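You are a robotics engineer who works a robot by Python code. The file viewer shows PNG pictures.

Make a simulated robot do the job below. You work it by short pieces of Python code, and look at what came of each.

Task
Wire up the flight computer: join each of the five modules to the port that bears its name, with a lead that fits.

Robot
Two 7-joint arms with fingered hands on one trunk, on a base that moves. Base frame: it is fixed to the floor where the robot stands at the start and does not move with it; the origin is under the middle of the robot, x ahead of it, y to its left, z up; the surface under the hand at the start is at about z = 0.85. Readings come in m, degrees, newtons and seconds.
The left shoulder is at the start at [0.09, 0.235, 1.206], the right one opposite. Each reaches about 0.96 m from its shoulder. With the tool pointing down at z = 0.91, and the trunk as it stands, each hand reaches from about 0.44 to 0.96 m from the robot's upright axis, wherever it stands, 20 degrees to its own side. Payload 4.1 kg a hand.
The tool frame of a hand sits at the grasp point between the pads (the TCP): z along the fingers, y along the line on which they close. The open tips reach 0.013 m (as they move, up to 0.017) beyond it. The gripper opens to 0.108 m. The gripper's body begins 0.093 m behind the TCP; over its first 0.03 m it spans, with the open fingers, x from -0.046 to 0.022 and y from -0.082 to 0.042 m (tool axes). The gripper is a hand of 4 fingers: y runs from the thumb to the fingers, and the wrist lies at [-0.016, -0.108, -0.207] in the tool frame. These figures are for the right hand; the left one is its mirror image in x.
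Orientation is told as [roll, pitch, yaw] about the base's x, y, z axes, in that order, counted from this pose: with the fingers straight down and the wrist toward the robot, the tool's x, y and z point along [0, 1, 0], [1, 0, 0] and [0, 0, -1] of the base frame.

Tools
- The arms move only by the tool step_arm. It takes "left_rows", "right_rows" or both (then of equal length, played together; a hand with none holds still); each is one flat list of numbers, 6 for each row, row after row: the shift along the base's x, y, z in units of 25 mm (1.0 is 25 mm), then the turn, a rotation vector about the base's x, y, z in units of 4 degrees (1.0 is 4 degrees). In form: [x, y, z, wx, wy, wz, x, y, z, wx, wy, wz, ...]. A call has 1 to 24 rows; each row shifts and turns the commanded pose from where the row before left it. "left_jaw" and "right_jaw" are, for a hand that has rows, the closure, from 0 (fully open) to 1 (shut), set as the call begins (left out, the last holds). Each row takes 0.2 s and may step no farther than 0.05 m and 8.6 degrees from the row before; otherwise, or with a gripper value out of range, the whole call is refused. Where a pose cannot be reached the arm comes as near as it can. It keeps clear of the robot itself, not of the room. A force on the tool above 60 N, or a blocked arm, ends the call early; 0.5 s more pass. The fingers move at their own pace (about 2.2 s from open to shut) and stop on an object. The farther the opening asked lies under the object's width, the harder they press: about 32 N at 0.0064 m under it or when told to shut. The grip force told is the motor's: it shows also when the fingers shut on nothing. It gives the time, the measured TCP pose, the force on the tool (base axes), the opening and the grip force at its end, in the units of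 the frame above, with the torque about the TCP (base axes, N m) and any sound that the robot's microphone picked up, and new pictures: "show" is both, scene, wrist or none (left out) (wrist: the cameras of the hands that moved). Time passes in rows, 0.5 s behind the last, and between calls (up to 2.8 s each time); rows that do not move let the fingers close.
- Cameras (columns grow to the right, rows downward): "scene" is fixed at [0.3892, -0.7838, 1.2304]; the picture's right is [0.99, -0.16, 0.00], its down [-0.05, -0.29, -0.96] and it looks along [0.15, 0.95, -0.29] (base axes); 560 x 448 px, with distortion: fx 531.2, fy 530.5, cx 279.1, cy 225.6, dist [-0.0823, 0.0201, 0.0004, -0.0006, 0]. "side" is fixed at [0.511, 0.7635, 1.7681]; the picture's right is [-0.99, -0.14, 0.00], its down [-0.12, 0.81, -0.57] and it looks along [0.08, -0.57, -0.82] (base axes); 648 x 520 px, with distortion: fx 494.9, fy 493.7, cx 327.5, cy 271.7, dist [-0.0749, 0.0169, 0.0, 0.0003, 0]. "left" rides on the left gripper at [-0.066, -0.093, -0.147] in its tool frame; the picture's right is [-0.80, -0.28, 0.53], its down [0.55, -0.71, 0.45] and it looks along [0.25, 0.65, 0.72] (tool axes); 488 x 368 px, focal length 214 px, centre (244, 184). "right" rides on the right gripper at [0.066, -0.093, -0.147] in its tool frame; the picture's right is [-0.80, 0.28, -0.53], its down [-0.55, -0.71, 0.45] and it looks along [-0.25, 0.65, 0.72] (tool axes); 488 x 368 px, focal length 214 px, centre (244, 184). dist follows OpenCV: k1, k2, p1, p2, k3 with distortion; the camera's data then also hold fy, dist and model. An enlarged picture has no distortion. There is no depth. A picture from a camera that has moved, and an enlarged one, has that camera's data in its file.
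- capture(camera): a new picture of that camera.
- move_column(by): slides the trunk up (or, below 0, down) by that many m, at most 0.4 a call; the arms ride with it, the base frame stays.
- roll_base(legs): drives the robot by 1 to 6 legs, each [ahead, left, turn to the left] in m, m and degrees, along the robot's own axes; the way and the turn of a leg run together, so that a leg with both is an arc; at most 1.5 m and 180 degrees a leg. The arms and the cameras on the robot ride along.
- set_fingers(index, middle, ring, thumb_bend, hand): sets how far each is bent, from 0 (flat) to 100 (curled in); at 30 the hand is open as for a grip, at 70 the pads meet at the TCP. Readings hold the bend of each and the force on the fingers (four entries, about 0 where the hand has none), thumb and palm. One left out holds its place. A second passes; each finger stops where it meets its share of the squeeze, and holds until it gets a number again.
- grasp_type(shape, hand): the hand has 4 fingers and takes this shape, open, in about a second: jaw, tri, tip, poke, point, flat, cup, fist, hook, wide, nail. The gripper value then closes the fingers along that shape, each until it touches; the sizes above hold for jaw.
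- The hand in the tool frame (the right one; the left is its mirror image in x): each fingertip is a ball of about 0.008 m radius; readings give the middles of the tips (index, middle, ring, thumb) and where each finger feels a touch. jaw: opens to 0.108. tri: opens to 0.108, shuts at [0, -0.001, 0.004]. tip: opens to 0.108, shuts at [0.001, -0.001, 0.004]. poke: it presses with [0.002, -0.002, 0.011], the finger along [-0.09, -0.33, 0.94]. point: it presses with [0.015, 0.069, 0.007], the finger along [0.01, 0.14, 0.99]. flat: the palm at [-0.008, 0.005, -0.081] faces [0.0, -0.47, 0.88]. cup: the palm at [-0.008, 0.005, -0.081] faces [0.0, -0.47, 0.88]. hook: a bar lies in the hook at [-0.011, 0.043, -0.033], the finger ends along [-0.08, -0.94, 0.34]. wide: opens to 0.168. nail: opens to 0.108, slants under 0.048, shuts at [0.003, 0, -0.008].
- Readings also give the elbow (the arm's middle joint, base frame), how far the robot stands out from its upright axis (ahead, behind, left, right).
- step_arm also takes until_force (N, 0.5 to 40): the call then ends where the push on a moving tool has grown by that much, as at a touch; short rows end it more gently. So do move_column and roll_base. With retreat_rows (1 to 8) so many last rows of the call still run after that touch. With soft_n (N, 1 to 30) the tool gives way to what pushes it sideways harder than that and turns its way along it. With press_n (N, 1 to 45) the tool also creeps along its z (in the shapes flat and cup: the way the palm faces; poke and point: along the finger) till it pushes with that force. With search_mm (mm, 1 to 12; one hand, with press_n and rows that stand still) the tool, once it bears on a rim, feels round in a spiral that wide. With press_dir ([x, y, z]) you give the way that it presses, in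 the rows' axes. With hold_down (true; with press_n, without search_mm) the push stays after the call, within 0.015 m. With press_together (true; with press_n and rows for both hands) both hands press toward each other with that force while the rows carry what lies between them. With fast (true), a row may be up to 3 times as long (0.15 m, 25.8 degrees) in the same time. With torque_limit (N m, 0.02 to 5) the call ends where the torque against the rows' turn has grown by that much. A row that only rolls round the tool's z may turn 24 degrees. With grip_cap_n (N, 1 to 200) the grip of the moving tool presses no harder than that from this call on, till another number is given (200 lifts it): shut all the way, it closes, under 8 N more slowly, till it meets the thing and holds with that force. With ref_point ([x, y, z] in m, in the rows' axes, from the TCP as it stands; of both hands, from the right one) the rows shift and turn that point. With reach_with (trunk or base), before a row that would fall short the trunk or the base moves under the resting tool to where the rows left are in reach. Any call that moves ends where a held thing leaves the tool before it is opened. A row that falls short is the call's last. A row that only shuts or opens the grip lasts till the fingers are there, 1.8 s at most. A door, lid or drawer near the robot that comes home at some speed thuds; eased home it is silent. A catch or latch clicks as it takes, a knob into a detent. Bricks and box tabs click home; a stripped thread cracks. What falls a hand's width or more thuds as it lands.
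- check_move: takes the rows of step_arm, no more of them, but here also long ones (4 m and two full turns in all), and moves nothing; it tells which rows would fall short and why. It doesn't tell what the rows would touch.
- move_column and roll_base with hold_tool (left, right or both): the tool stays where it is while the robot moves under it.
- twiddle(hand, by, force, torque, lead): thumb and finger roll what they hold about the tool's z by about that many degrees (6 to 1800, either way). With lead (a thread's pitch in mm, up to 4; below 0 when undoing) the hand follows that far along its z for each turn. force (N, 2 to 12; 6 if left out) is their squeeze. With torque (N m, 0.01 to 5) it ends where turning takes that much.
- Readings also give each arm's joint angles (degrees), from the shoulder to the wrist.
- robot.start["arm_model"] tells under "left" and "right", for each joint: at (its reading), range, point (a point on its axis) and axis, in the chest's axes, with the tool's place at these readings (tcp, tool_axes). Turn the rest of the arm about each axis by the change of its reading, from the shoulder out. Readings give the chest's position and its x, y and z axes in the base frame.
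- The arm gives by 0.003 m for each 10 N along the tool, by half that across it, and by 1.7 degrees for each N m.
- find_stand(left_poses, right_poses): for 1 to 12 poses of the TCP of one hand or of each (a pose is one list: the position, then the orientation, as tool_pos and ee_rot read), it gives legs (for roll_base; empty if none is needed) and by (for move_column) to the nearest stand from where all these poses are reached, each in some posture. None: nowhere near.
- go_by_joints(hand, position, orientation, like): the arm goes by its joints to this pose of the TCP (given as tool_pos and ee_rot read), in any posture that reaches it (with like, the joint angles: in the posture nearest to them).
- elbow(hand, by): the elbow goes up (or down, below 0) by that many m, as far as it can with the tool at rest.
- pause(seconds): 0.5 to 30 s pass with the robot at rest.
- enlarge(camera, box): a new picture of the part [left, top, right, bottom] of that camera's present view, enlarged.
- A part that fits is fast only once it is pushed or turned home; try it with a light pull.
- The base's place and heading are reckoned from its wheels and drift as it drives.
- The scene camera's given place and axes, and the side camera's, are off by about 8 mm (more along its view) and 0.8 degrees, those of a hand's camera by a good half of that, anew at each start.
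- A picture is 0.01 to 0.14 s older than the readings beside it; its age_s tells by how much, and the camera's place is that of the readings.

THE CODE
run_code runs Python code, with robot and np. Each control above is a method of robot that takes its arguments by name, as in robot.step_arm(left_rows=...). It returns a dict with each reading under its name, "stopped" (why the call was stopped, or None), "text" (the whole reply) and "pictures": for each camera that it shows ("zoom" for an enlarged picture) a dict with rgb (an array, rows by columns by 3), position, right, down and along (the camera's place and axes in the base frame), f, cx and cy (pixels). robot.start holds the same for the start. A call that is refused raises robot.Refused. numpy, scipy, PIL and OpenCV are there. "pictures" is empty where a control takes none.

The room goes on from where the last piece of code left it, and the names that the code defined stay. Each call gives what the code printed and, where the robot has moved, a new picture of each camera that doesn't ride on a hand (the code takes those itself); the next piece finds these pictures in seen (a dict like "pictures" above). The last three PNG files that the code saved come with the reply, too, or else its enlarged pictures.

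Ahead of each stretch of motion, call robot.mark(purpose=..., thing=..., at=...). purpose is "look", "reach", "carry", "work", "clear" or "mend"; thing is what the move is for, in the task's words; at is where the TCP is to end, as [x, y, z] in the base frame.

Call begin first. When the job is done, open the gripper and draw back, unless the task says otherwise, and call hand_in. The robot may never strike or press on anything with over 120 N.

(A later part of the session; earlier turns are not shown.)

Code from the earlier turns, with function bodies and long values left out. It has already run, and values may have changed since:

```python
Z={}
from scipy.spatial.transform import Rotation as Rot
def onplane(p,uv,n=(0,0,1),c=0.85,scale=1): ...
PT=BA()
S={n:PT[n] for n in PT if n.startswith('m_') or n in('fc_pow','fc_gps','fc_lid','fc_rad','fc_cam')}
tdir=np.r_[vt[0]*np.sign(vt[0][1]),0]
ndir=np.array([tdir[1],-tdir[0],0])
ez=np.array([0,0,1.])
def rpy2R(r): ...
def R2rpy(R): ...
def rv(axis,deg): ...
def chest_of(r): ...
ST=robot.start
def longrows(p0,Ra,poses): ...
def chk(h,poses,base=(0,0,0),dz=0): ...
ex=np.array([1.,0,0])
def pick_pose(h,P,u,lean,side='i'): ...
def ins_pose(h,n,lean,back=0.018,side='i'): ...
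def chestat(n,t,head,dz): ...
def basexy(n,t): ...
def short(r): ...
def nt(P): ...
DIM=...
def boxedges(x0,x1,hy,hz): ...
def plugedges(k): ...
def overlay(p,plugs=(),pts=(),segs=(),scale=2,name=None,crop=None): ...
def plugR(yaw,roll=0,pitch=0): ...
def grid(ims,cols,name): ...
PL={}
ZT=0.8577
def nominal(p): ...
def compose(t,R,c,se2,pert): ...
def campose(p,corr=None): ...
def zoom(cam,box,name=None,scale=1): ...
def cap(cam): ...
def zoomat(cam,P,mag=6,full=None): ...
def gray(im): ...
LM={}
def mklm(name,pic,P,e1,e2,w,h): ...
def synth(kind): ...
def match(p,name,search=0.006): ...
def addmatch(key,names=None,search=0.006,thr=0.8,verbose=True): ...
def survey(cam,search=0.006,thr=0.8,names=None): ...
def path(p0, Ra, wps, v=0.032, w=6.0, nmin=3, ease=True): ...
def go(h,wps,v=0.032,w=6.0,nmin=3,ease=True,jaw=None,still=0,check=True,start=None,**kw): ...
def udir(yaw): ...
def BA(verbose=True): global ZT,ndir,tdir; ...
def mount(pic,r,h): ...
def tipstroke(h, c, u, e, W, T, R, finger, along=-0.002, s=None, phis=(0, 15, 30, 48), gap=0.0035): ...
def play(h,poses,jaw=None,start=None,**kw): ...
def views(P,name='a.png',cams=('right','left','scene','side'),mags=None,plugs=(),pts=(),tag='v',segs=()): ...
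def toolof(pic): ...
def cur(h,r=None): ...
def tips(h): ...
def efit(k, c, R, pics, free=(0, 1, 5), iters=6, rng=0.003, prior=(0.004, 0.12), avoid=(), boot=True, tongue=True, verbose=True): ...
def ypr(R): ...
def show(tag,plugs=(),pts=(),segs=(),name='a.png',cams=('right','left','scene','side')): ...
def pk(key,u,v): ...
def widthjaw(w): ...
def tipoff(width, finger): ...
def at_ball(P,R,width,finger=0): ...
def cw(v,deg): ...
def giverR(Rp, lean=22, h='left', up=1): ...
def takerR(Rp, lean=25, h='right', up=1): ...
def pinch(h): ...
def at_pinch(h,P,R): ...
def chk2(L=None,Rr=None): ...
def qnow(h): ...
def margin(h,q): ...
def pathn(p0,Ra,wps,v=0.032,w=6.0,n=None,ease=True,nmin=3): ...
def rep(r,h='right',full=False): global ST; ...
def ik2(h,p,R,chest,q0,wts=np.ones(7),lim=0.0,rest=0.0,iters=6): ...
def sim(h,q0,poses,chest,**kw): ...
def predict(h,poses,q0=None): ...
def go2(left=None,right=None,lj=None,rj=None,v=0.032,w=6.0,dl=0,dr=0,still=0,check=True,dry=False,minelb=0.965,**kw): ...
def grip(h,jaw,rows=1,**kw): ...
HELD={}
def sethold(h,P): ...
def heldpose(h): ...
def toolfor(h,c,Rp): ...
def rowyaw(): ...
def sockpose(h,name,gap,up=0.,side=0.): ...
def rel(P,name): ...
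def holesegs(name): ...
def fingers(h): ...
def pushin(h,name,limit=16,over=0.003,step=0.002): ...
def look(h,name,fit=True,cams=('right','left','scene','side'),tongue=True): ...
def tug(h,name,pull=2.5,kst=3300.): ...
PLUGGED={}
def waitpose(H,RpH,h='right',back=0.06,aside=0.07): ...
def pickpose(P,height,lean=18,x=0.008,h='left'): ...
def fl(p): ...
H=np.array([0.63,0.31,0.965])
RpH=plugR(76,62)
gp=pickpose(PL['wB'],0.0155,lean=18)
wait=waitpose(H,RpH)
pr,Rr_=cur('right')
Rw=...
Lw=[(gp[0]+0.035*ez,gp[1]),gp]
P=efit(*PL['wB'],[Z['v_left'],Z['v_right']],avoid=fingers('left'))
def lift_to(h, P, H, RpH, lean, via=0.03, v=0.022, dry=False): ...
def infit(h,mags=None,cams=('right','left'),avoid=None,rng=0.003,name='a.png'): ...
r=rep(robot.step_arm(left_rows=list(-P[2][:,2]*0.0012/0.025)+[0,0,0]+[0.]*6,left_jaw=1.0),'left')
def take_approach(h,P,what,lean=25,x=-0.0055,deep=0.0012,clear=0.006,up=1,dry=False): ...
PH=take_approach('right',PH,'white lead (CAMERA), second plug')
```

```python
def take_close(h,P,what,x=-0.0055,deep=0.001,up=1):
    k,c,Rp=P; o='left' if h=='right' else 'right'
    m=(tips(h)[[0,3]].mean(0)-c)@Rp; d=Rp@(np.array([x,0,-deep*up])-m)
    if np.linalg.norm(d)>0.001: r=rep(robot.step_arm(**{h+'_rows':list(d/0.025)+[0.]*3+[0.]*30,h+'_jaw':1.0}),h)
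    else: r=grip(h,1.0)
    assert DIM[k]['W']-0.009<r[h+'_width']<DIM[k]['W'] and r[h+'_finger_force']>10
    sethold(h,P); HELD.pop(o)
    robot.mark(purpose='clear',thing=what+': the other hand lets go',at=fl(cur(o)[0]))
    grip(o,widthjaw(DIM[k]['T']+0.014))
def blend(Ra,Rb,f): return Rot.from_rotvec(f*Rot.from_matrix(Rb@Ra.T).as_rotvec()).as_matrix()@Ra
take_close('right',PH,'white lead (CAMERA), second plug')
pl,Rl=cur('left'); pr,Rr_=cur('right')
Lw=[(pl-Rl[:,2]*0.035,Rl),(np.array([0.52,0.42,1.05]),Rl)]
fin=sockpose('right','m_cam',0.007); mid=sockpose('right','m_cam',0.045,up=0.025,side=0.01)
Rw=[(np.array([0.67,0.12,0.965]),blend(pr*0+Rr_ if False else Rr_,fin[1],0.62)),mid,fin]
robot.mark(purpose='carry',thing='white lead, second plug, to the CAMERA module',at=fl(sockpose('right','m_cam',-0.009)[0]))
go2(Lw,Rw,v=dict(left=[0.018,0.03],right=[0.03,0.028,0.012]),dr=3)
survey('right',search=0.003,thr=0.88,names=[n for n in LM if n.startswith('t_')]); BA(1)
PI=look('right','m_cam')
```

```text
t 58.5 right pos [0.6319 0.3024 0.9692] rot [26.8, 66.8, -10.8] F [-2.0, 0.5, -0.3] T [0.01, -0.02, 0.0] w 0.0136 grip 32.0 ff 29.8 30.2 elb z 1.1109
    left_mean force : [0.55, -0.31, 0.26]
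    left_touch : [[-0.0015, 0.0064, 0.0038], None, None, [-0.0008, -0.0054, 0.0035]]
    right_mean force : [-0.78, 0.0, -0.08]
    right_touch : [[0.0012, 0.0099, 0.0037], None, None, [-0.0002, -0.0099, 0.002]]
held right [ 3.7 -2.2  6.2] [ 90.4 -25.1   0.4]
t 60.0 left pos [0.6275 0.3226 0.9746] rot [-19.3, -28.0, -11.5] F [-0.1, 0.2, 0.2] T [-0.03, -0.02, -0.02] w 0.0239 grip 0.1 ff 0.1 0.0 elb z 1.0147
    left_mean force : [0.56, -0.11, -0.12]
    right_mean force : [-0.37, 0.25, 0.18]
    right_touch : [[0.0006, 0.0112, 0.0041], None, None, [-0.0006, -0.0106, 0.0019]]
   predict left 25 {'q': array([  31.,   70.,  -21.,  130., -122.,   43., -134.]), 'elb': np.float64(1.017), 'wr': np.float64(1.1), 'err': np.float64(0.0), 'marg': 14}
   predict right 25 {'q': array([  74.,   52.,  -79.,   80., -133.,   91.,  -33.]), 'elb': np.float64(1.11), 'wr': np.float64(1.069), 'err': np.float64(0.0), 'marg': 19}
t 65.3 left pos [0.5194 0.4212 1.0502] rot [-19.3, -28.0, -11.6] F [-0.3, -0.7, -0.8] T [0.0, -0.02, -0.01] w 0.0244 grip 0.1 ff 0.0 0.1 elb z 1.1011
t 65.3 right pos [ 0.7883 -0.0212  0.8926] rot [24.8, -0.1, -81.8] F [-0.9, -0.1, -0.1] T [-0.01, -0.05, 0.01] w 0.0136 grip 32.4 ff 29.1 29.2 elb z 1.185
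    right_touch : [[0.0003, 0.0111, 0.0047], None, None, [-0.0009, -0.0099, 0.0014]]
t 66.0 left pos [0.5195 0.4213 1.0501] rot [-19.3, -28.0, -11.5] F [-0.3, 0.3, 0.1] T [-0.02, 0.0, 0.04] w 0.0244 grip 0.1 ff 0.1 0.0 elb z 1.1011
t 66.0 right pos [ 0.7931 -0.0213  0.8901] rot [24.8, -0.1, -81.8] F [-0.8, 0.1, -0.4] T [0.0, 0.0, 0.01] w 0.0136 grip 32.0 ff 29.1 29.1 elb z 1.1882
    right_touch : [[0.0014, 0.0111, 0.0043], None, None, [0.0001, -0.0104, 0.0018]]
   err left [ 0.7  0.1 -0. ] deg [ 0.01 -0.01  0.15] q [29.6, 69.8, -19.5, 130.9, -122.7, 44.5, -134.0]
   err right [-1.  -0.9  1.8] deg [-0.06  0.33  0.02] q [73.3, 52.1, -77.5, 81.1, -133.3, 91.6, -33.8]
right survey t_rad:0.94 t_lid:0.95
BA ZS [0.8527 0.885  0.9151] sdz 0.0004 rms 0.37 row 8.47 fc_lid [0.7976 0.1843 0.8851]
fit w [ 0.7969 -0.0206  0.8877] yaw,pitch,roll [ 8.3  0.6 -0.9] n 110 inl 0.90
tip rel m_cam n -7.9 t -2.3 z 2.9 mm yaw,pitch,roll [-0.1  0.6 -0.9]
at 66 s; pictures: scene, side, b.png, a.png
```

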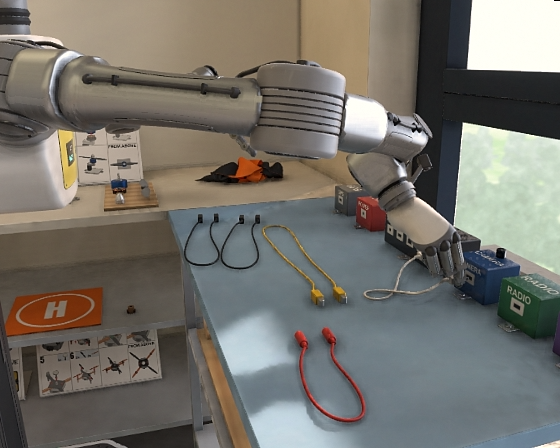

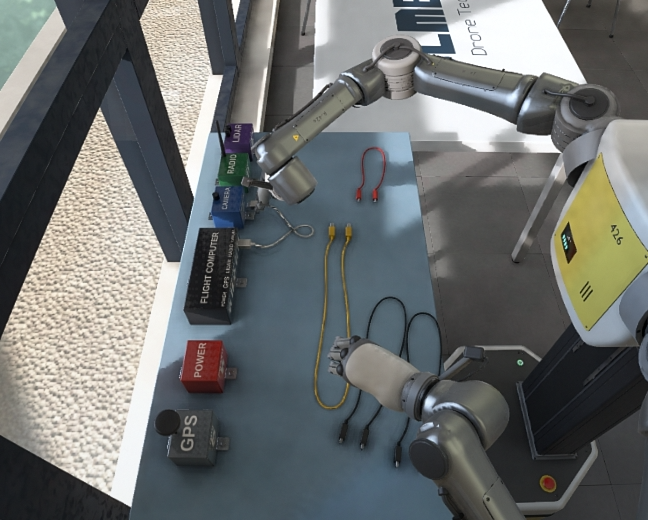

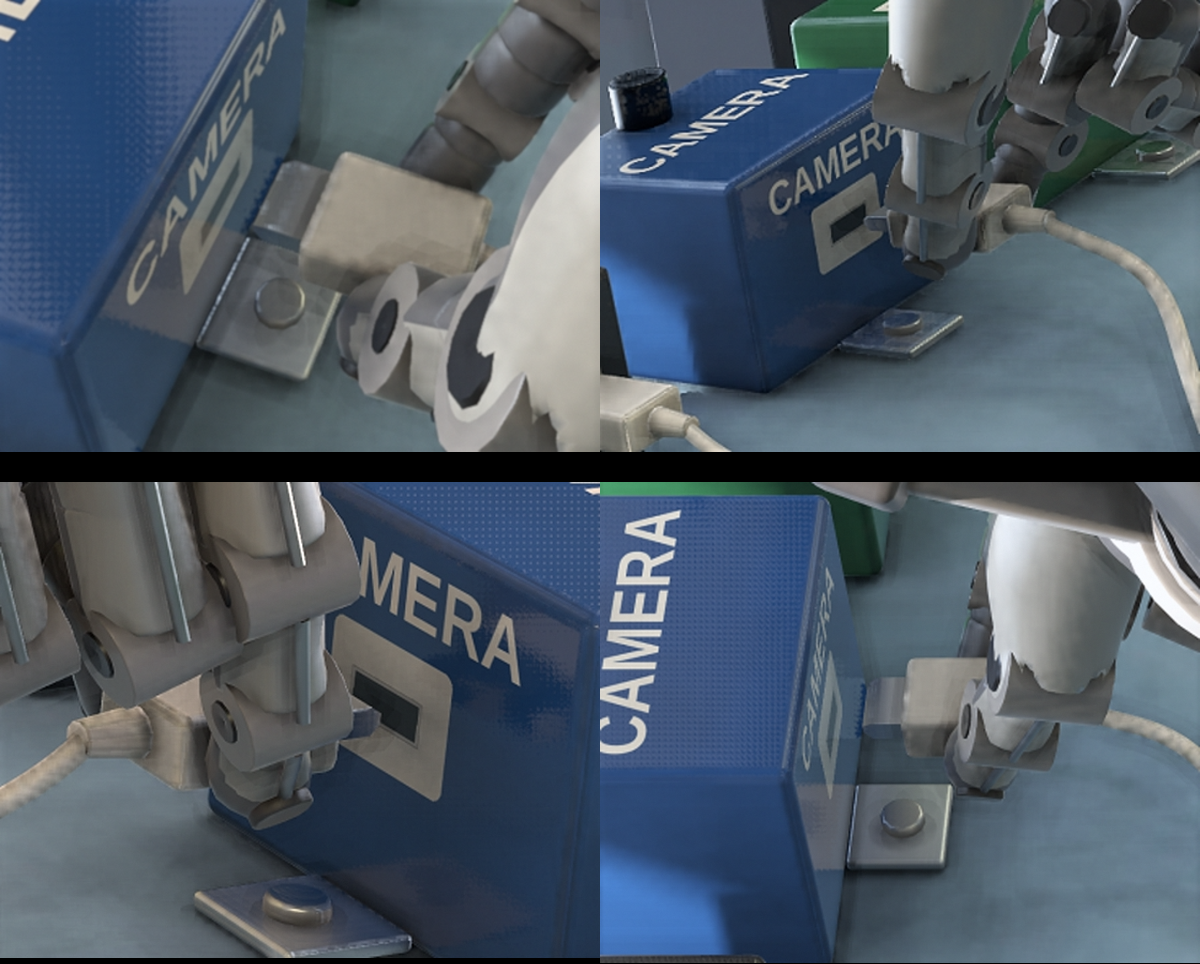

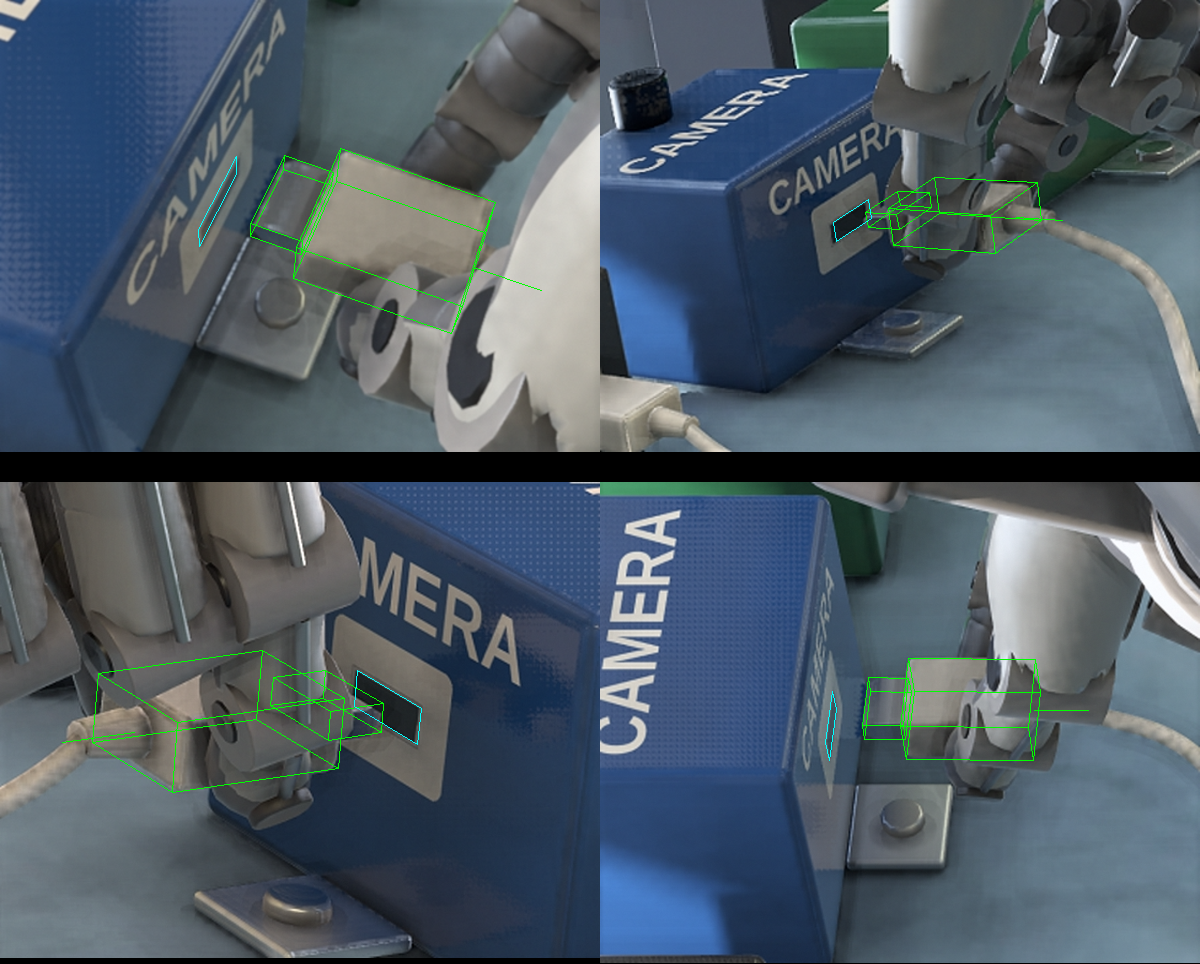

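```python
def lineup(h,name,gap=0.002):
    p0,Ra=cur(h); g0=-rel(heldpose(h),name)@ndir
    poses=[sockpose(h,name,g) for g in (g0*0.55+gap*0.45,gap)]
    rep(robot.step_arm(**{h+'_rows':longrows(p0,Ra,poses)}),h); return rel(heldpose(h),name)
def insert(h,P,name,what,limit=18):
    sethold(h,P); e=rel(P,name); k=P[0]
    robot.mark(purpose='work',thing=what+': push it home',at=fl(sockpose(h,name,-DIM[k]['l'])[0]))
    if np.hypot(e@tdir,e[2])>0.0012: lineup(h,name)
    return pushin(h,name,limit=limit)
r=insert('right',PI,'m_cam','white lead, second plug, CAMERA module')
P=look('right','m_cam',tongue=False)
```

```text
held right [ 3.8 -0.7  5.4] [ 90.1 -24.1  -0.7]
tip rel m_cam n -7.9 t -2.3 z 2.9 mm yaw,pitch,roll [-0.1  0.6 -0.9]
tip rel m_cam n -7.9 t -2.3 z 2.9 mm yaw,pitch,roll [-0.1  0.6 -0.9]
t 66.9 right pos [ 0.7979 -0.0194  0.8878] rot [24.4, 0.9, -81.7] F [0.0, 0.0, 0.1] T [0.01, -0.02, -0.01] w 0.0136 grip 32.2 ff 29.1 29.2 elb z 1.1808
    right_touch : [[0.0012, 0.0113, 0.0039], None, None, [0.0001, -0.0096, 0.002]]
tip rel m_cam n -2.7 t -0.8 z 0.1 mm yaw,pitch,roll [-0.1  0.2 -0.1]
tip rel m_cam n -2.7 t -0.8 z 0.1 mm yaw,pitch,roll [-0.1  0.2 -0.1]
t 68.8 right pos [ 0.8089 -0.0176  0.8883] rot [23.6, 1.0, -81.7] F [-10.7, -0.6, -0.6] T [0.01, 0.03, 0.05] w 0.0136 grip 32.4 ff 28.5 29.1 elb z 1.1795
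    right_touch : [[-0.0001, 0.0105, 0.004], None, None, [-0.0001, -0.0097, 0.0021]]
    heard : snap
   force n,t,z [-10.7   1.   -0.6]
tip rel m_cam n 10.6 t 0.7 z -0.2 mm yaw,pitch,roll [-0.1 -0.4  0.1]
fit w [ 0.814  -0.0152  0.8851] yaw,pitch,roll [ 9.2  1.8 -0.2] n 91 inl 0.79
tip rel m_cam n 9.8 t 0.8 z 0.8 mm yaw,pitch,roll [ 0.7  1.8 -0.2]
at 69 s; pictures: scene, side, b.png, a.png
```

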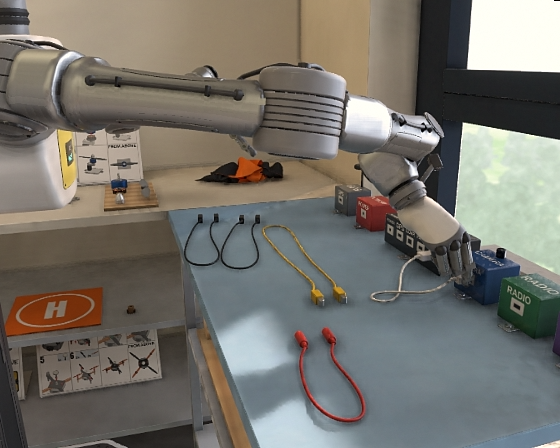

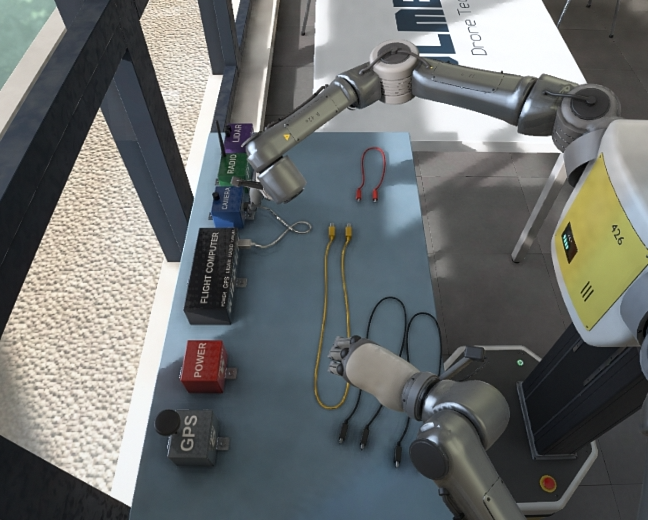

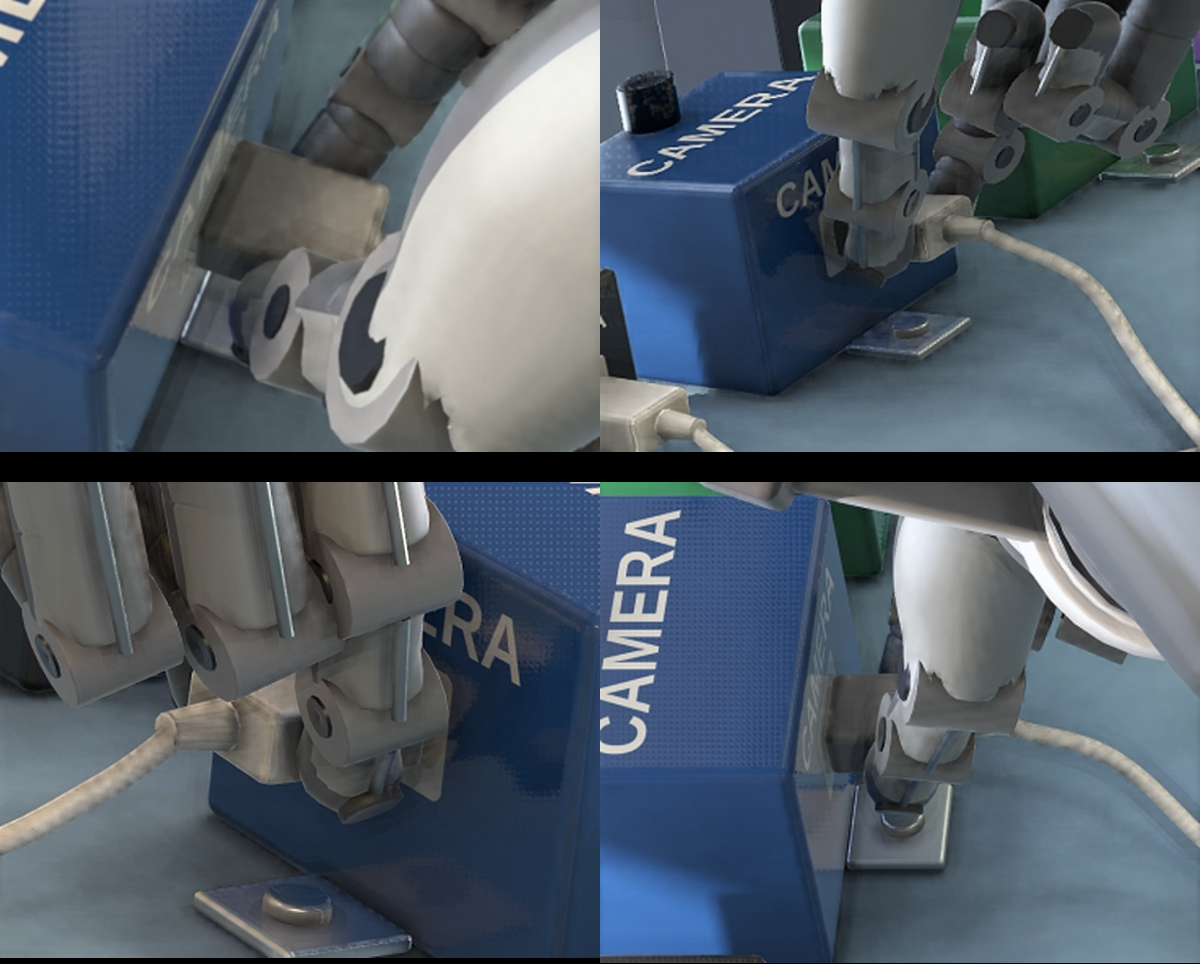

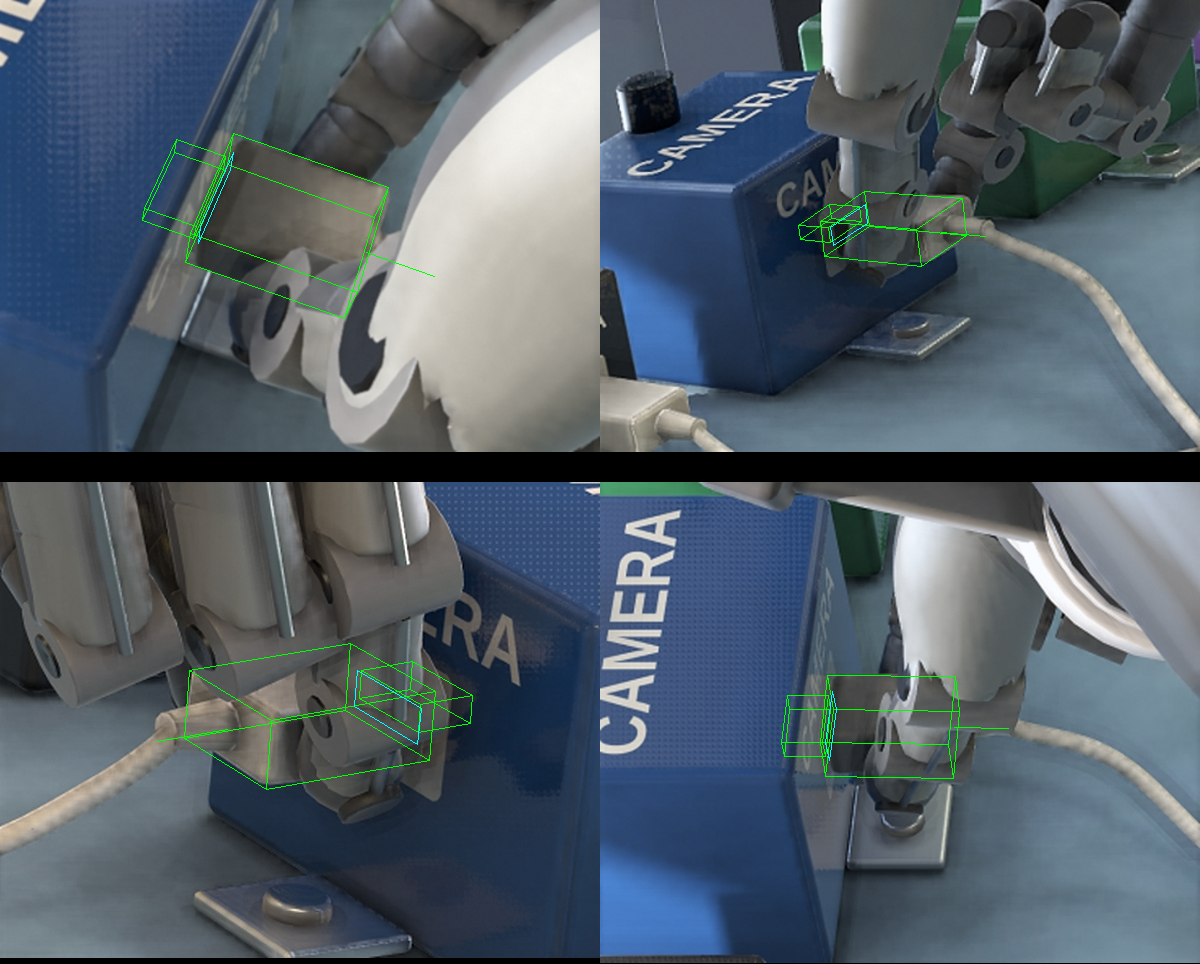

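```python
robot.mark(purpose='work',thing='white lead: light pull on the second plug',at=fl(cur('right')[0]))
tug('right','m_cam',pull=2.5,kst=2650.)
for n,yaw in (('yA',-82),('yB',-82)):
    c=np.r_[PT[n][:2],ZT+0.0075]; views(c,tag='v',mags={'scene':10,'side':10},cams=('scene','side'))
    PL[n]=efit('y',c,plugR(yaw,90),[Z['v_scene'],Z['v_side']])
show('v',[PL['yA'],PL['yB']],cams=('scene','side'))
def stand(n,t,head): 
    v=n*ndir+t*tdir; return (v[0],v[1],head)
BASE=np.array(ST['robot x, y, heading'])
def toold(b):
    # maps world poses for a robot at stand b to the equivalent poses for the robot where it is now
    Rb=rv(ez,BASE[2]-b[2]); tb=np.array([b[0],b[1],0]); t0=np.array([BASE[0],BASE[1],0])
    return lambda P:(Rb@(P[0]-tb)+t0,Rb@P[1])
def seq(h,wps,q0=None,start=None):
    out=[]; q=qnow(h) if q0 is None else q0; s=start or cur(h)
    for nm,P in wps:
        ps=pathn(*s,[P]); r=sim(h,q,ps,chest_of(ST),lim=0.01); q=r[-1][0]; s=P
        out.append('%s: q%s e%.0f/%.0f elb %.2f'%(nm,np.round(q).astype(int).tolist(),r[-1][1]*1000,max(t[1] for t in r)*1000,min(t[3][3,2] for t in r)))
    return '\n      '.join(out)
print(nt(np.r_[BASE[:2],0]))
for tb,hd in ((-0.26,8.5),(-0.30,8.5)):
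    f=toold(stand(0.047,tb,hd)); print('stand',tb,hd)
    gp=pickpose(PL['yA'],0.0115,h='right'); Hh=0.60*ndir+(tb-0.06)*tdir+0.965*ez; RpY=plugR(-60,90-28)@rv(ex,0)
    print(' pick',R2rpy(gp[1]),'yp',PL['yA'][2][:,1],'zp',PL['yA'][2][:,2])
    RpY=plugR(-60,90+28)
    g=at_pinch('right',Hh+RpY[:,0]*0.008,giverR(RpY,18,'right')); t=at_pinch('left',Hh,takerR(RpY,25,'left',-1))
    ins=lambda n:at_pinch('left',S[n]-0.0195*ndir,takerR(plugR(rowyaw()),25,'left'))
    print(' giver',R2rpy(g[1]),'taker',R2rpy(t[1]))
    print('   R ',seq('right',[('up',(np.array([0.62,0.05,1.03]),rpy2R([10,0,0]))),('pick',f(gp)),('give',f(g))]))
    print('   L ',seq('left',[('take',f(t)),('m_lid',f(ins('m_lid'))),('take',f(t)),('fc_lid',f(ins('fc_lid')))]))
```

```text
t 70.1 right pos [ 0.8079 -0.017   0.8888] rot [23.9, 0.8, -81.6] F [2.8, 0.5, -0.2] T [0.0, 0.01, -0.06] w 0.0135 grip 32.1 ff 28.8 29.0 elb z 1.1816
    left_mean force : [-0.17, 0.24, 0.31]
    right_mean force : [1.77, 0.05, 0.2]
    right_touch : [[0.0009, 0.0106, 0.0041], None, None, [-0.0005, -0.0101, 0.0023]]
   pulled back 5.0 mm; mean force n,t,z [ 1.8 -0.2  0.2]
tip rel m_cam n 9.3 t 0.0 z 0.9 mm yaw,pitch,roll [-0.2 -0.2  0.1]
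fit y [0.6061 0.0137 0.8575] yaw,pitch,roll [-82.9   0.   90. ] n 112 inl 0.99
fit y [0.5664 0.0093 0.8575] yaw,pitch,roll [-83.2  -0.   90. ] n 114 inl 0.99
[0.048 0.186 0.   ]
stand -0.26 8.5
 pick [18.      0.      7.0531] yp [0. 0. 1.] zp [-0.9924 -0.1228  0.    ]
 giver [ 18. -28.  30.] taker [-25.  62.  30.]
   R  up: q[85, 80, -79, 119, -113, 62, -101] e0/0 elb 1.18
      pick: q[81, 17, -81, 93, -140, 71, -71] e0/0 elb 1.15
      give: q[67, 66, -73, 131, -163, 43, -87] e0/0 elb 1.16
   L  take: q[58, 26, -39, 77, -96, 94, -88] e0/0 elb 1.04
      m_lid: q[91, -19, -47, 3, -163, 90, -42] e20/20 elb 1.05
      take: q[66, 33, -57, 77, -82, 81, -88] e0/75 elb 1.10
      fc_lid: q[73, 50, -76, 76, -135, 90, -37] e0/0 elb 1.11
stand -0.3 8.5
 pick [18.      0.      7.0531] yp [0. 0. 1.] zp [-0.9924 -0.1228  0.    ]
 giver [ 18. -28.  30.] taker [-25.  62.  30.]
   R  up: q[85, 80, -79, 119, -113, 62, -101] e0/0 elb 1.18
      pick: q[82, 11, -81, 86, -139, 71, -72] e0/0 elb 1.15
      give: q[67, 66, -73, 131, -163, 43, -87] e0/0 elb 1.15
   L  take: q[58, 26, -39, 77, -96, 94, -88] e0/0 elb 1.04
      m_lid: q[86, -8, -64, 21, -147, 96, -38] e0/0 elb 1.05
      take: q[60, 28, -44, 77, -93, 91, -88] e0/0 elb 1.06
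      fc_lid: q[62, 52, -59, 77, -145, 93, -46] e0/0 elb 1.06
at 70 s; pictures: scene, side, a.png
```

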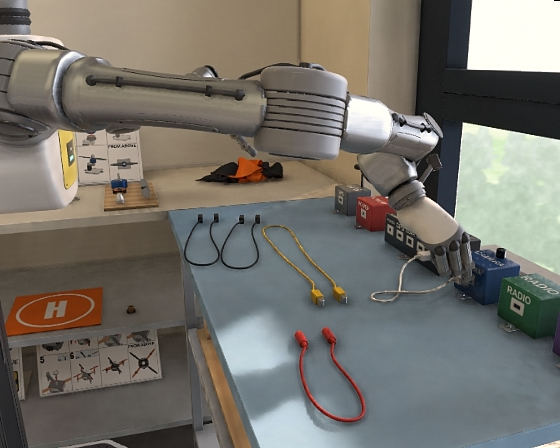

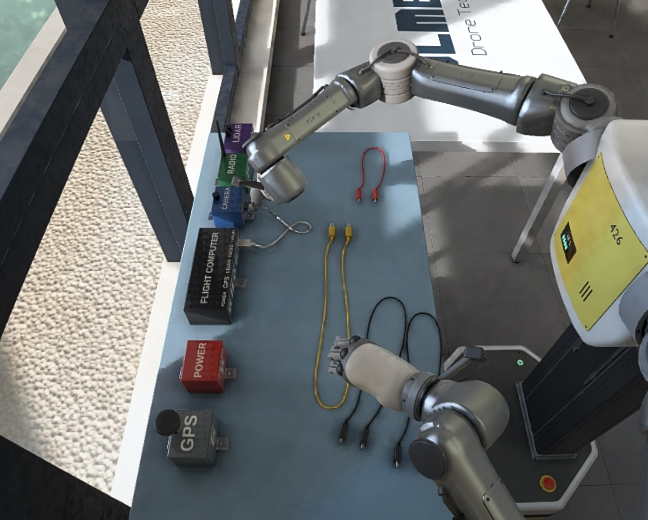

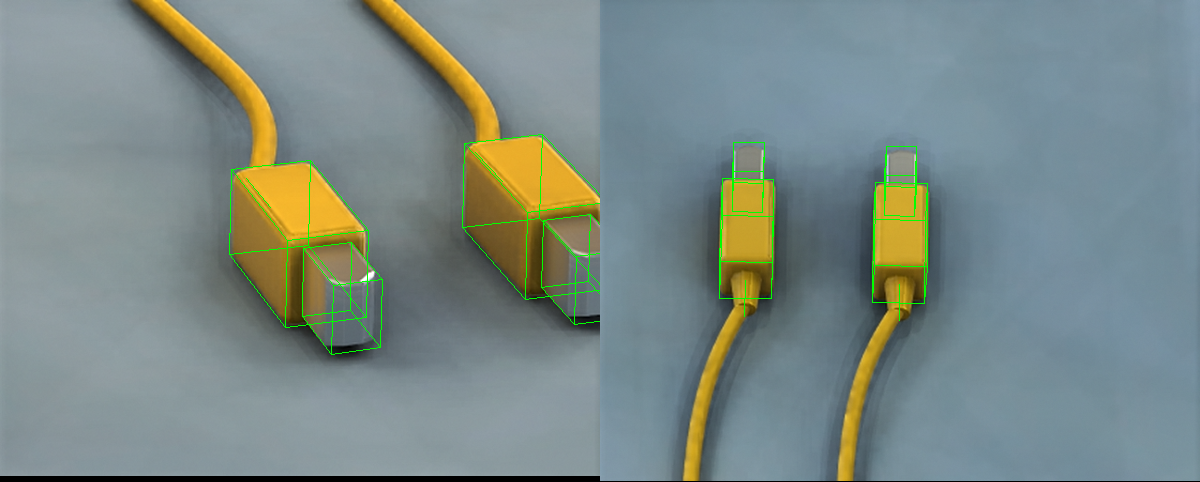

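```python
Z['d_right']=zoom('side',[380,0,648,290],'a.png',1.8)
f=cap('side')
for uv in [(515,261),(415,132),(560,152),(430,152),(588,92)]: print(uv,nt(onplane(f,uv,c=0.0)))
print(f['rgb'].shape)
Z['s_low']=zoom('scene',[0,230,275,448],'b.png',2)
```

```text
(515, 261) [-0.23  -0.625  0.   ]
(415, 132) [ 0.13  -1.516  0.   ]
(560, 152) [-0.646 -1.362  0.   ]
(430, 152) [ 0.067 -1.35   0.   ]
(588, 92) [-0.984 -1.919  0.   ]
(520, 648, 3)
at 70 s; pictures: a.png, b.png
```

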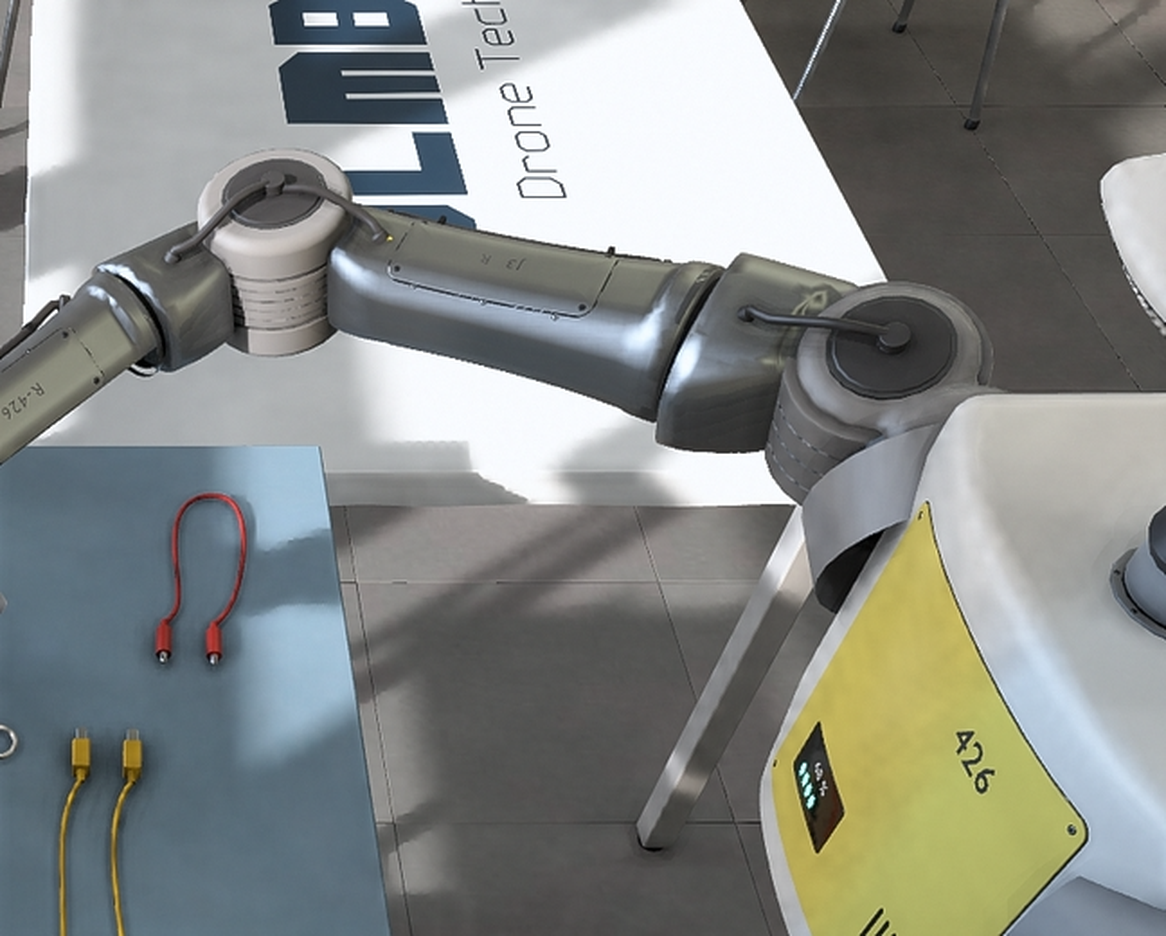

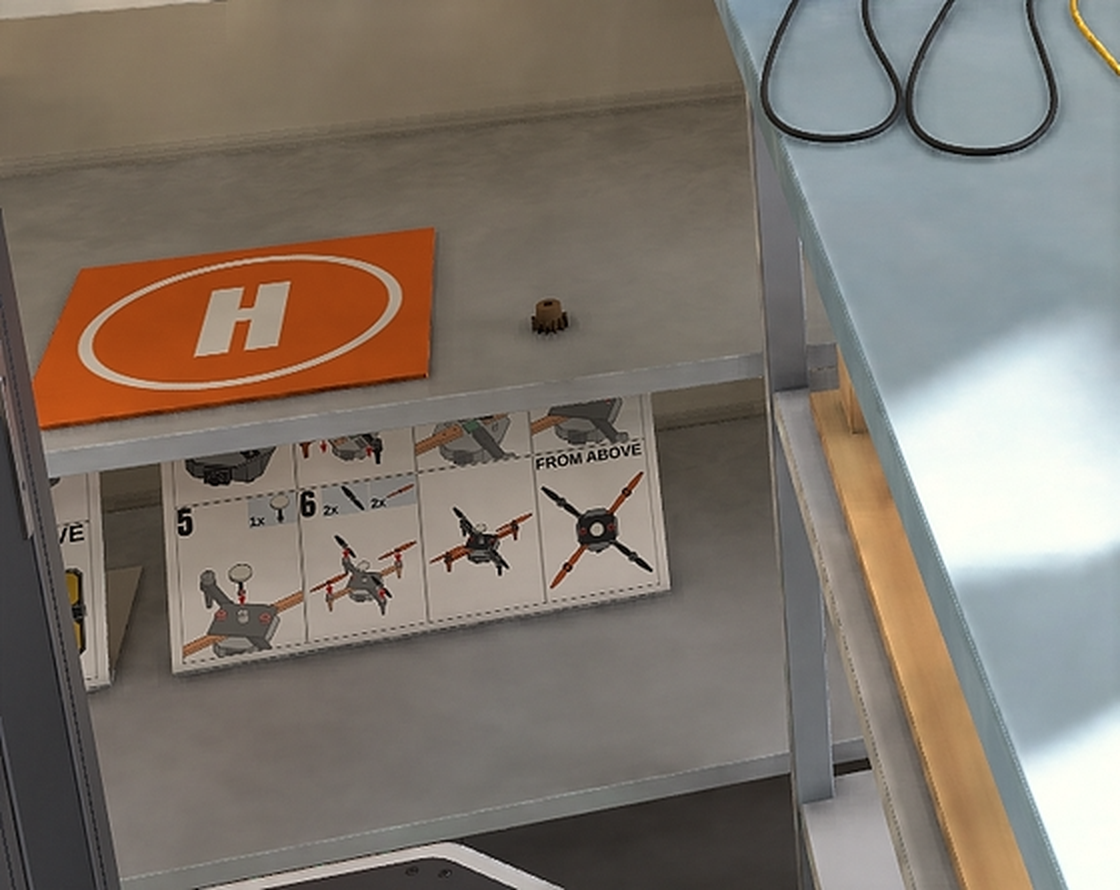

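```python
fs=seen['side']; fs['cam']='side'
for zz in (0.2,0.25):
    o=[onplane(fs,uv,c=zz) for uv in [(445,357),(462,346),(520,346),(541,359),(462,480),(495,507),(568,507),(598,440)]]
    print(zz,[tuple(np.round((rv(ez,-BASE[2])@(p-np.r_[BASE[:2],0]))[:2],2).tolist()) for p in o])
def ins(h,n,lean=25,back=0.0195): return at_pinch(h,S[n]-back*ndir,takerR(plugR(rowyaw()),lean,h))
for tb,nb,hd in ((0.2,0.047,8.5),(0.2,0.035,25),(0.2,0.03,35),(0.19,0.03,45)):
    f=toold(stand(nb,tb,hd))
    for lean in (25,35):
        print(tb,hd,lean,seq('right',[('m_gps',f(ins('right','m_gps',lean)))]),'|',chk2(None,[f(ins('right','m_gps',lean,0.06)),f(ins('right','m_gps',lean))])[:200])
for tb in (-0.08,-0.15):
    f=toold(stand(0.047,tb,8.5)); print('stand',tb)
    gp=pickpose(PL['yB'],0.0115,h='left'); Hh=0.66*ndir+(tb+0.1)*tdir+0.965*ez; RpY=plugR(76,62)
    mid=(gp[0]+[0,0.1,0.12],rv(ez,90)@gp[1])
    g=at_pinch('left',Hh,giverR(RpY,18)); 
    print('   L cw ',seq('left',[('mid',f(mid)),('pick',f(gp)),('mid',f(mid)),('give',f(g))]))
    mid=(gp[0]+[0,0.1,0.12],rv(ez,-90)@gp[1])
    print('   L ccw',seq('left',[('mid',f(mid)),('pick',f(gp)),('mid',f(mid)),('give',f(g))]))
```

```text
0.2 [(0.15, -0.25), (0.09, -0.29), (-0.12, -0.29), (-0.18, -0.23), (0.16, 0.17), (0.07, 0.25), (-0.15, 0.25), (-0.3, 0.05)]
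0.25 [(0.17, -0.22), (0.1, -0.26), (-0.1, -0.26), (-0.16, -0.21), (0.17, 0.18), (0.09, 0.25), (-0.13, 0.26), (-0.27, 0.07)]
0.2 8.5 25 m_gps: q[90, -22, -50, 3, -163, 94, -38] e118/118 elb 1.16 | right hand would fall short: row 1, 2 (row 1: the arm would meet the robot's body; short by 0.102 m and 0.0 degrees; no clear posture reaches the last pose from here; it does with the base 0.141 m ahe
0.2 8.5 35 m_gps: q[89, -22, -57, 5, -163, 91, -29] e109/109 elb 1.15 | right hand would fall short: row 1, 2 (row 1: the arm would meet the other arm; short by 0.213 m and 5.0 degrees; no clear posture reaches the last pose from here; it does with the base 0.071 m ahead 
0.2 25 25 m_gps: q[82, -3, -48, 20, -163, 103, -34] e36/36 elb 1.14 | right hand would fall short: row 2 (row 2: joint 5 at its end (1 is at the shoulder); short by 0.04 m and 0.0 degrees; the last pose is in reach with the trunk moved by -0.15 m; with reach_with the ro
0.2 25 35 m_gps: q[82, -4, -55, 22, -163, 101, -25] e21/21 elb 1.13 | right hand would fall short: row 2 (row 2: the arm is stretched; short by 0.018 m and 0.0 degrees; another posture of the arm reaches the last pose; with reach_with the robot looks for a place from wh
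0.2 35 25 m_gps: q[83, 9, -73, 21, -134, 101, -29] e0/0 elb 1.16 | every row is in reach
0.2 35 35 m_gps: q[81, 12, -75, 33, -139, 103, -17] e0/0 elb 1.15 | every row is in reach
0.19 45 25 m_gps: q[78, 28, -74, 42, -129, 108, -19] e0/0 elb 1.16 | every row is in reach
0.19 45 35 m_gps: q[77, 28, -75, 50, -135, 108, -9] e0/0 elb 1.15 | every row is in reach
stand -0.08
   L cw  mid: q[8, 81, -14, 101, -79, 56, -171] e291/291 elb 1.07
      pick: q[68, 28, -61, 109, -91, 97, -171] e188/296 elb 0.93
      mid: q[41, 47, -31, 89, -77, 92, -171] e73/197 elb 0.98
      give: q[47, 63, -48, 115, -137, 32, -127] e0/195 elb 1.02
   L ccw mid: q[93, 35, -85, 106, -103, 114, 0] e0/0 elb 1.01
      pick: q[80, 13, -87, 54, -70, 107, 61] e0/0 elb 1.13
      mid: q[100, 35, -94, 105, -98, 106, 2] e0/0 elb 1.14
      give: q[75, 69, -82, 120, -163, 29, -84] e0/0 elb 1.22
stand -0.15
   L cw  mid: q[17, 77, -13, 107, -88, 69, -171] e189/281 elb 1.04
      pick: q[53, 29, -47, 106, -90, 114, -171] e187/279 elb 0.94
      mid: q[38, 23, 5, 95, -104, 114, -171] e54/215 elb 0.91
      give: q[51, 65, -53, 116, -140, 31, -120] e0/174 elb 0.88
   L ccw mid: q[89, 46, -83, 113, -107, 114, -4] e0/0 elb 1.03
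      pick: q[77, 23, -86, 64, -72, 107, 61] e0/0 elb 1.14
      mid: q[97, 45, -94, 112, -102, 106, -1] e0/0 elb 1.14
      give: q[75, 69, -82, 120, -163, 29, -84] e0/0 elb 1.22
at 70 s; pictures: scene, side
```

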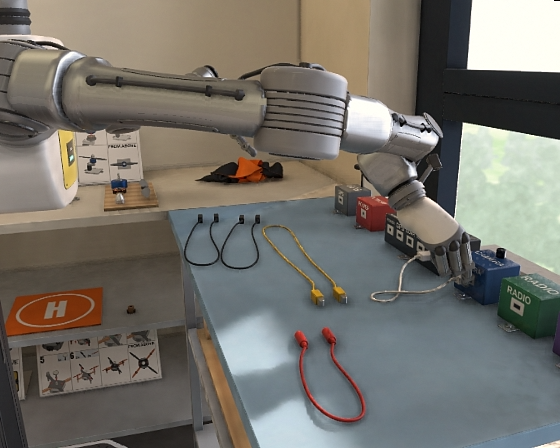

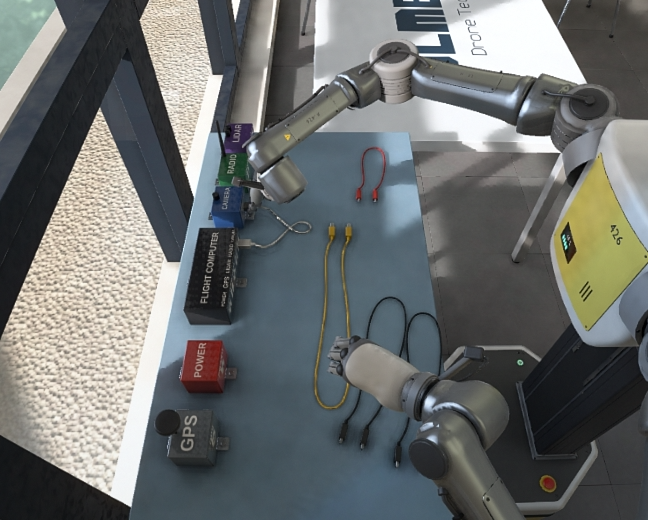

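```python
def seqp(h,wps,f=lambda P:P,finv=None,q0=None):
    q=qnow(h) if q0 is None else q0; s=cur(h)
    for nm,P in wps:
        P=f(P); ps=pathn(*s,[P]); r=sim(h,q,ps,chest_of(ST),lim=0.01); q=r[-1][0]; s=P
        el=r[-1][3][3]; el=finv(el) if finv else el
        print('    %s %s: q%s e%.0f/%.0f elb'%(h[0],nm,np.round(q).astype(int).tolist(),r[-1][1]*1000,max(t[1] for t in r)*1000),nt(el),'min %.2f'%min(t[3][3,2] for t in r))
def fromold(b):
    Rb=rv(ez,BASE[2]-b[2]); tb=np.array([b[0],b[1],0]); t0=np.array([BASE[0],BASE[1],0])
    return lambda p:Rb.T@(p-t0)+tb
for tb,hd in ((-0.24,-4),(-0.27,0)):
    b=stand(0.04,tb,hd); f=toold(b); print('stand',tb,hd)
    fw=udir(hd); lf=udir(hd+90); B0=np.array([b[0],b[1],0])
    gp=pickpose(PL['yA'],0.0115,h='right'); Hh=B0+0.60*fw+0.10*lf+0.97*ez; RpY=plugR(hd-112,30)
    g=at_pinch('right',Hh+RpY[:,0]*0.008,giverR(RpY,18,'right')); t=at_pinch('left',Hh-RpY[:,0]*0.0055,takerR(RpY,25,'left'))
    w=waitpose(Hh,RpY,'left'); park=(B0+0.45*fw-0.22*lf+1.10*ez,rpy2R([10,15,hd]))
    print('   H',nt(Hh),'giver',R2rpy(g[1]),'taker',R2rpy(t[1]))
    up=(np.array([0.66,0.1,1.02]),rpy2R([18,0,-20])); up=(fromold(b)(up[0]),rv(ez,hd-BASE[2])@up[1])
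    seqp('right',[('up',up),('pick',gp),('give',g),('park',park),('pick',gp)],f,fromold(b))
    seqp('left',[('wait',w),('take',t),('m_lid',ins('left','m_lid')),('take',t),('fc_lid',ins('left','fc_lid'))],f,fromold(b))
    w2=(w[0]+0.15*lf+0.05*ez,w[1])
    print(chk2([f(x) for x in [w2,w2,w2,w,t,t,ins('left','m_lid',25,0.06),ins('left','m_lid')]],[f(x) for x in [up,(gp[0]+0.05*ez,gp[1]),gp,g,g,park,park,park]]))
```

```text
stand -0.24 -4
   H [ 0.647 -0.272  0.97 ] giver [ 18.  60. -26.] taker [-25. -30. -26.]
    r up: q[84, 68, -76, 114, -121, 73, -74] e0/0 elb [ 0.281 -0.809  1.279] min 1.18
    r pick: q[84, 6, -82, 83, -136, 64, -80] e0/0 elb [ 0.458 -0.479  1.154] min 1.15
    r give: q[76, 25, -64, 59, -78, 84, -99] e0/0 elb [ 0.434 -0.617  1.141] min 1.14
    r park: q[73, 84, -51, 125, -88, 80, -115] e0/0 elb [ 0.171 -0.855  1.284] min 1.15
    r pick: q[77, 6, -74, 83, -142, 69, -87] e0/0 elb [ 0.449 -0.488  1.11 ] min 1.11
    l wait: q[25, 73, -27, 107, -91, 22, -171] e38/38 elb [0.363 0.293 1.104] min 1.10
    l take: q[32, 56, -32, 111, -119, 30, -152] e0/29 elb [0.414 0.22  1.03 ] min 1.03
    l m_lid: q[84, 3, -70, 28, -139, 101, -31] e0/64 elb [ 0.511 -0.216  1.153] min 0.91
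    l take: q[133, 15, -146, 128, -163, 61, -1] e29/29 elb [ 0.441 -0.197  1.454] min 1.15
    l fc_lid: q[105, 51, -144, 82, -99, 57, -14] e0/28 elb [0.531 0.066 1.338] min 1.34
left hand would fall short: row 7, 8 (row 7: joint 5 at its end (1 is at the shoulder); short by 0.13 m and 95.0 degrees; another posture of the arm reaches the last pose; with reach_with the robot looks for a place from which the rows are in reach)
stand -0.27 0
   H [ 0.648 -0.26   0.97 ] giver [ 18.  60. -22.] taker [-25. -30. -22.]
    r up: q[84, 68, -76, 114, -121, 73, -74] e0/0 elb [ 0.32  -0.821  1.279] min 1.18
    r pick: q[84, 6, -82, 82, -137, 65, -77] e0/0 elb [ 0.474 -0.48   1.154] min 1.15
    r give: q[75, 25, -63, 59, -79, 85, -99] e0/0 elb [ 0.459 -0.618  1.139] min 1.14
    r park: q[72, 84, -50, 125, -88, 80, -115] e0/0 elb [ 0.215 -0.874  1.281] min 1.14
    r pick: q[77, 6, -74, 83, -143, 71, -84] e0/0 elb [ 0.465 -0.49   1.109] min 1.11
    l wait: q[25, 73, -27, 107, -91, 22, -171] e38/38 elb [0.325 0.284 1.104] min 1.10
    l take: q[32, 56, -32, 111, -119, 30, -152] e0/29 elb [0.381 0.215 1.03 ] min 1.03
    l m_lid: q[92, 1, -104, 26, -103, 91, -28] e0/56 elb [ 0.5   -0.239  1.184] min 0.92
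    l take: q[133, 15, -146, 128, -163, 61, -1] e29/29 elb [ 0.438 -0.199  1.454] min 1.20
    l fc_lid: q[66, 63, -73, 83, -134, 90, -35] e0/27 elb [0.47  0.179 1.18 ] min 1.18
left hand would fall short: row 7 (row 7: joint 5 at its end (1 is at the shoulder); short by 0.135 m and 91.0 degrees; another posture of the arm reaches the last pose; with reach_with the robot looks for a place from which the rows are in reach)
at 70 s; pictures: scene, side
```

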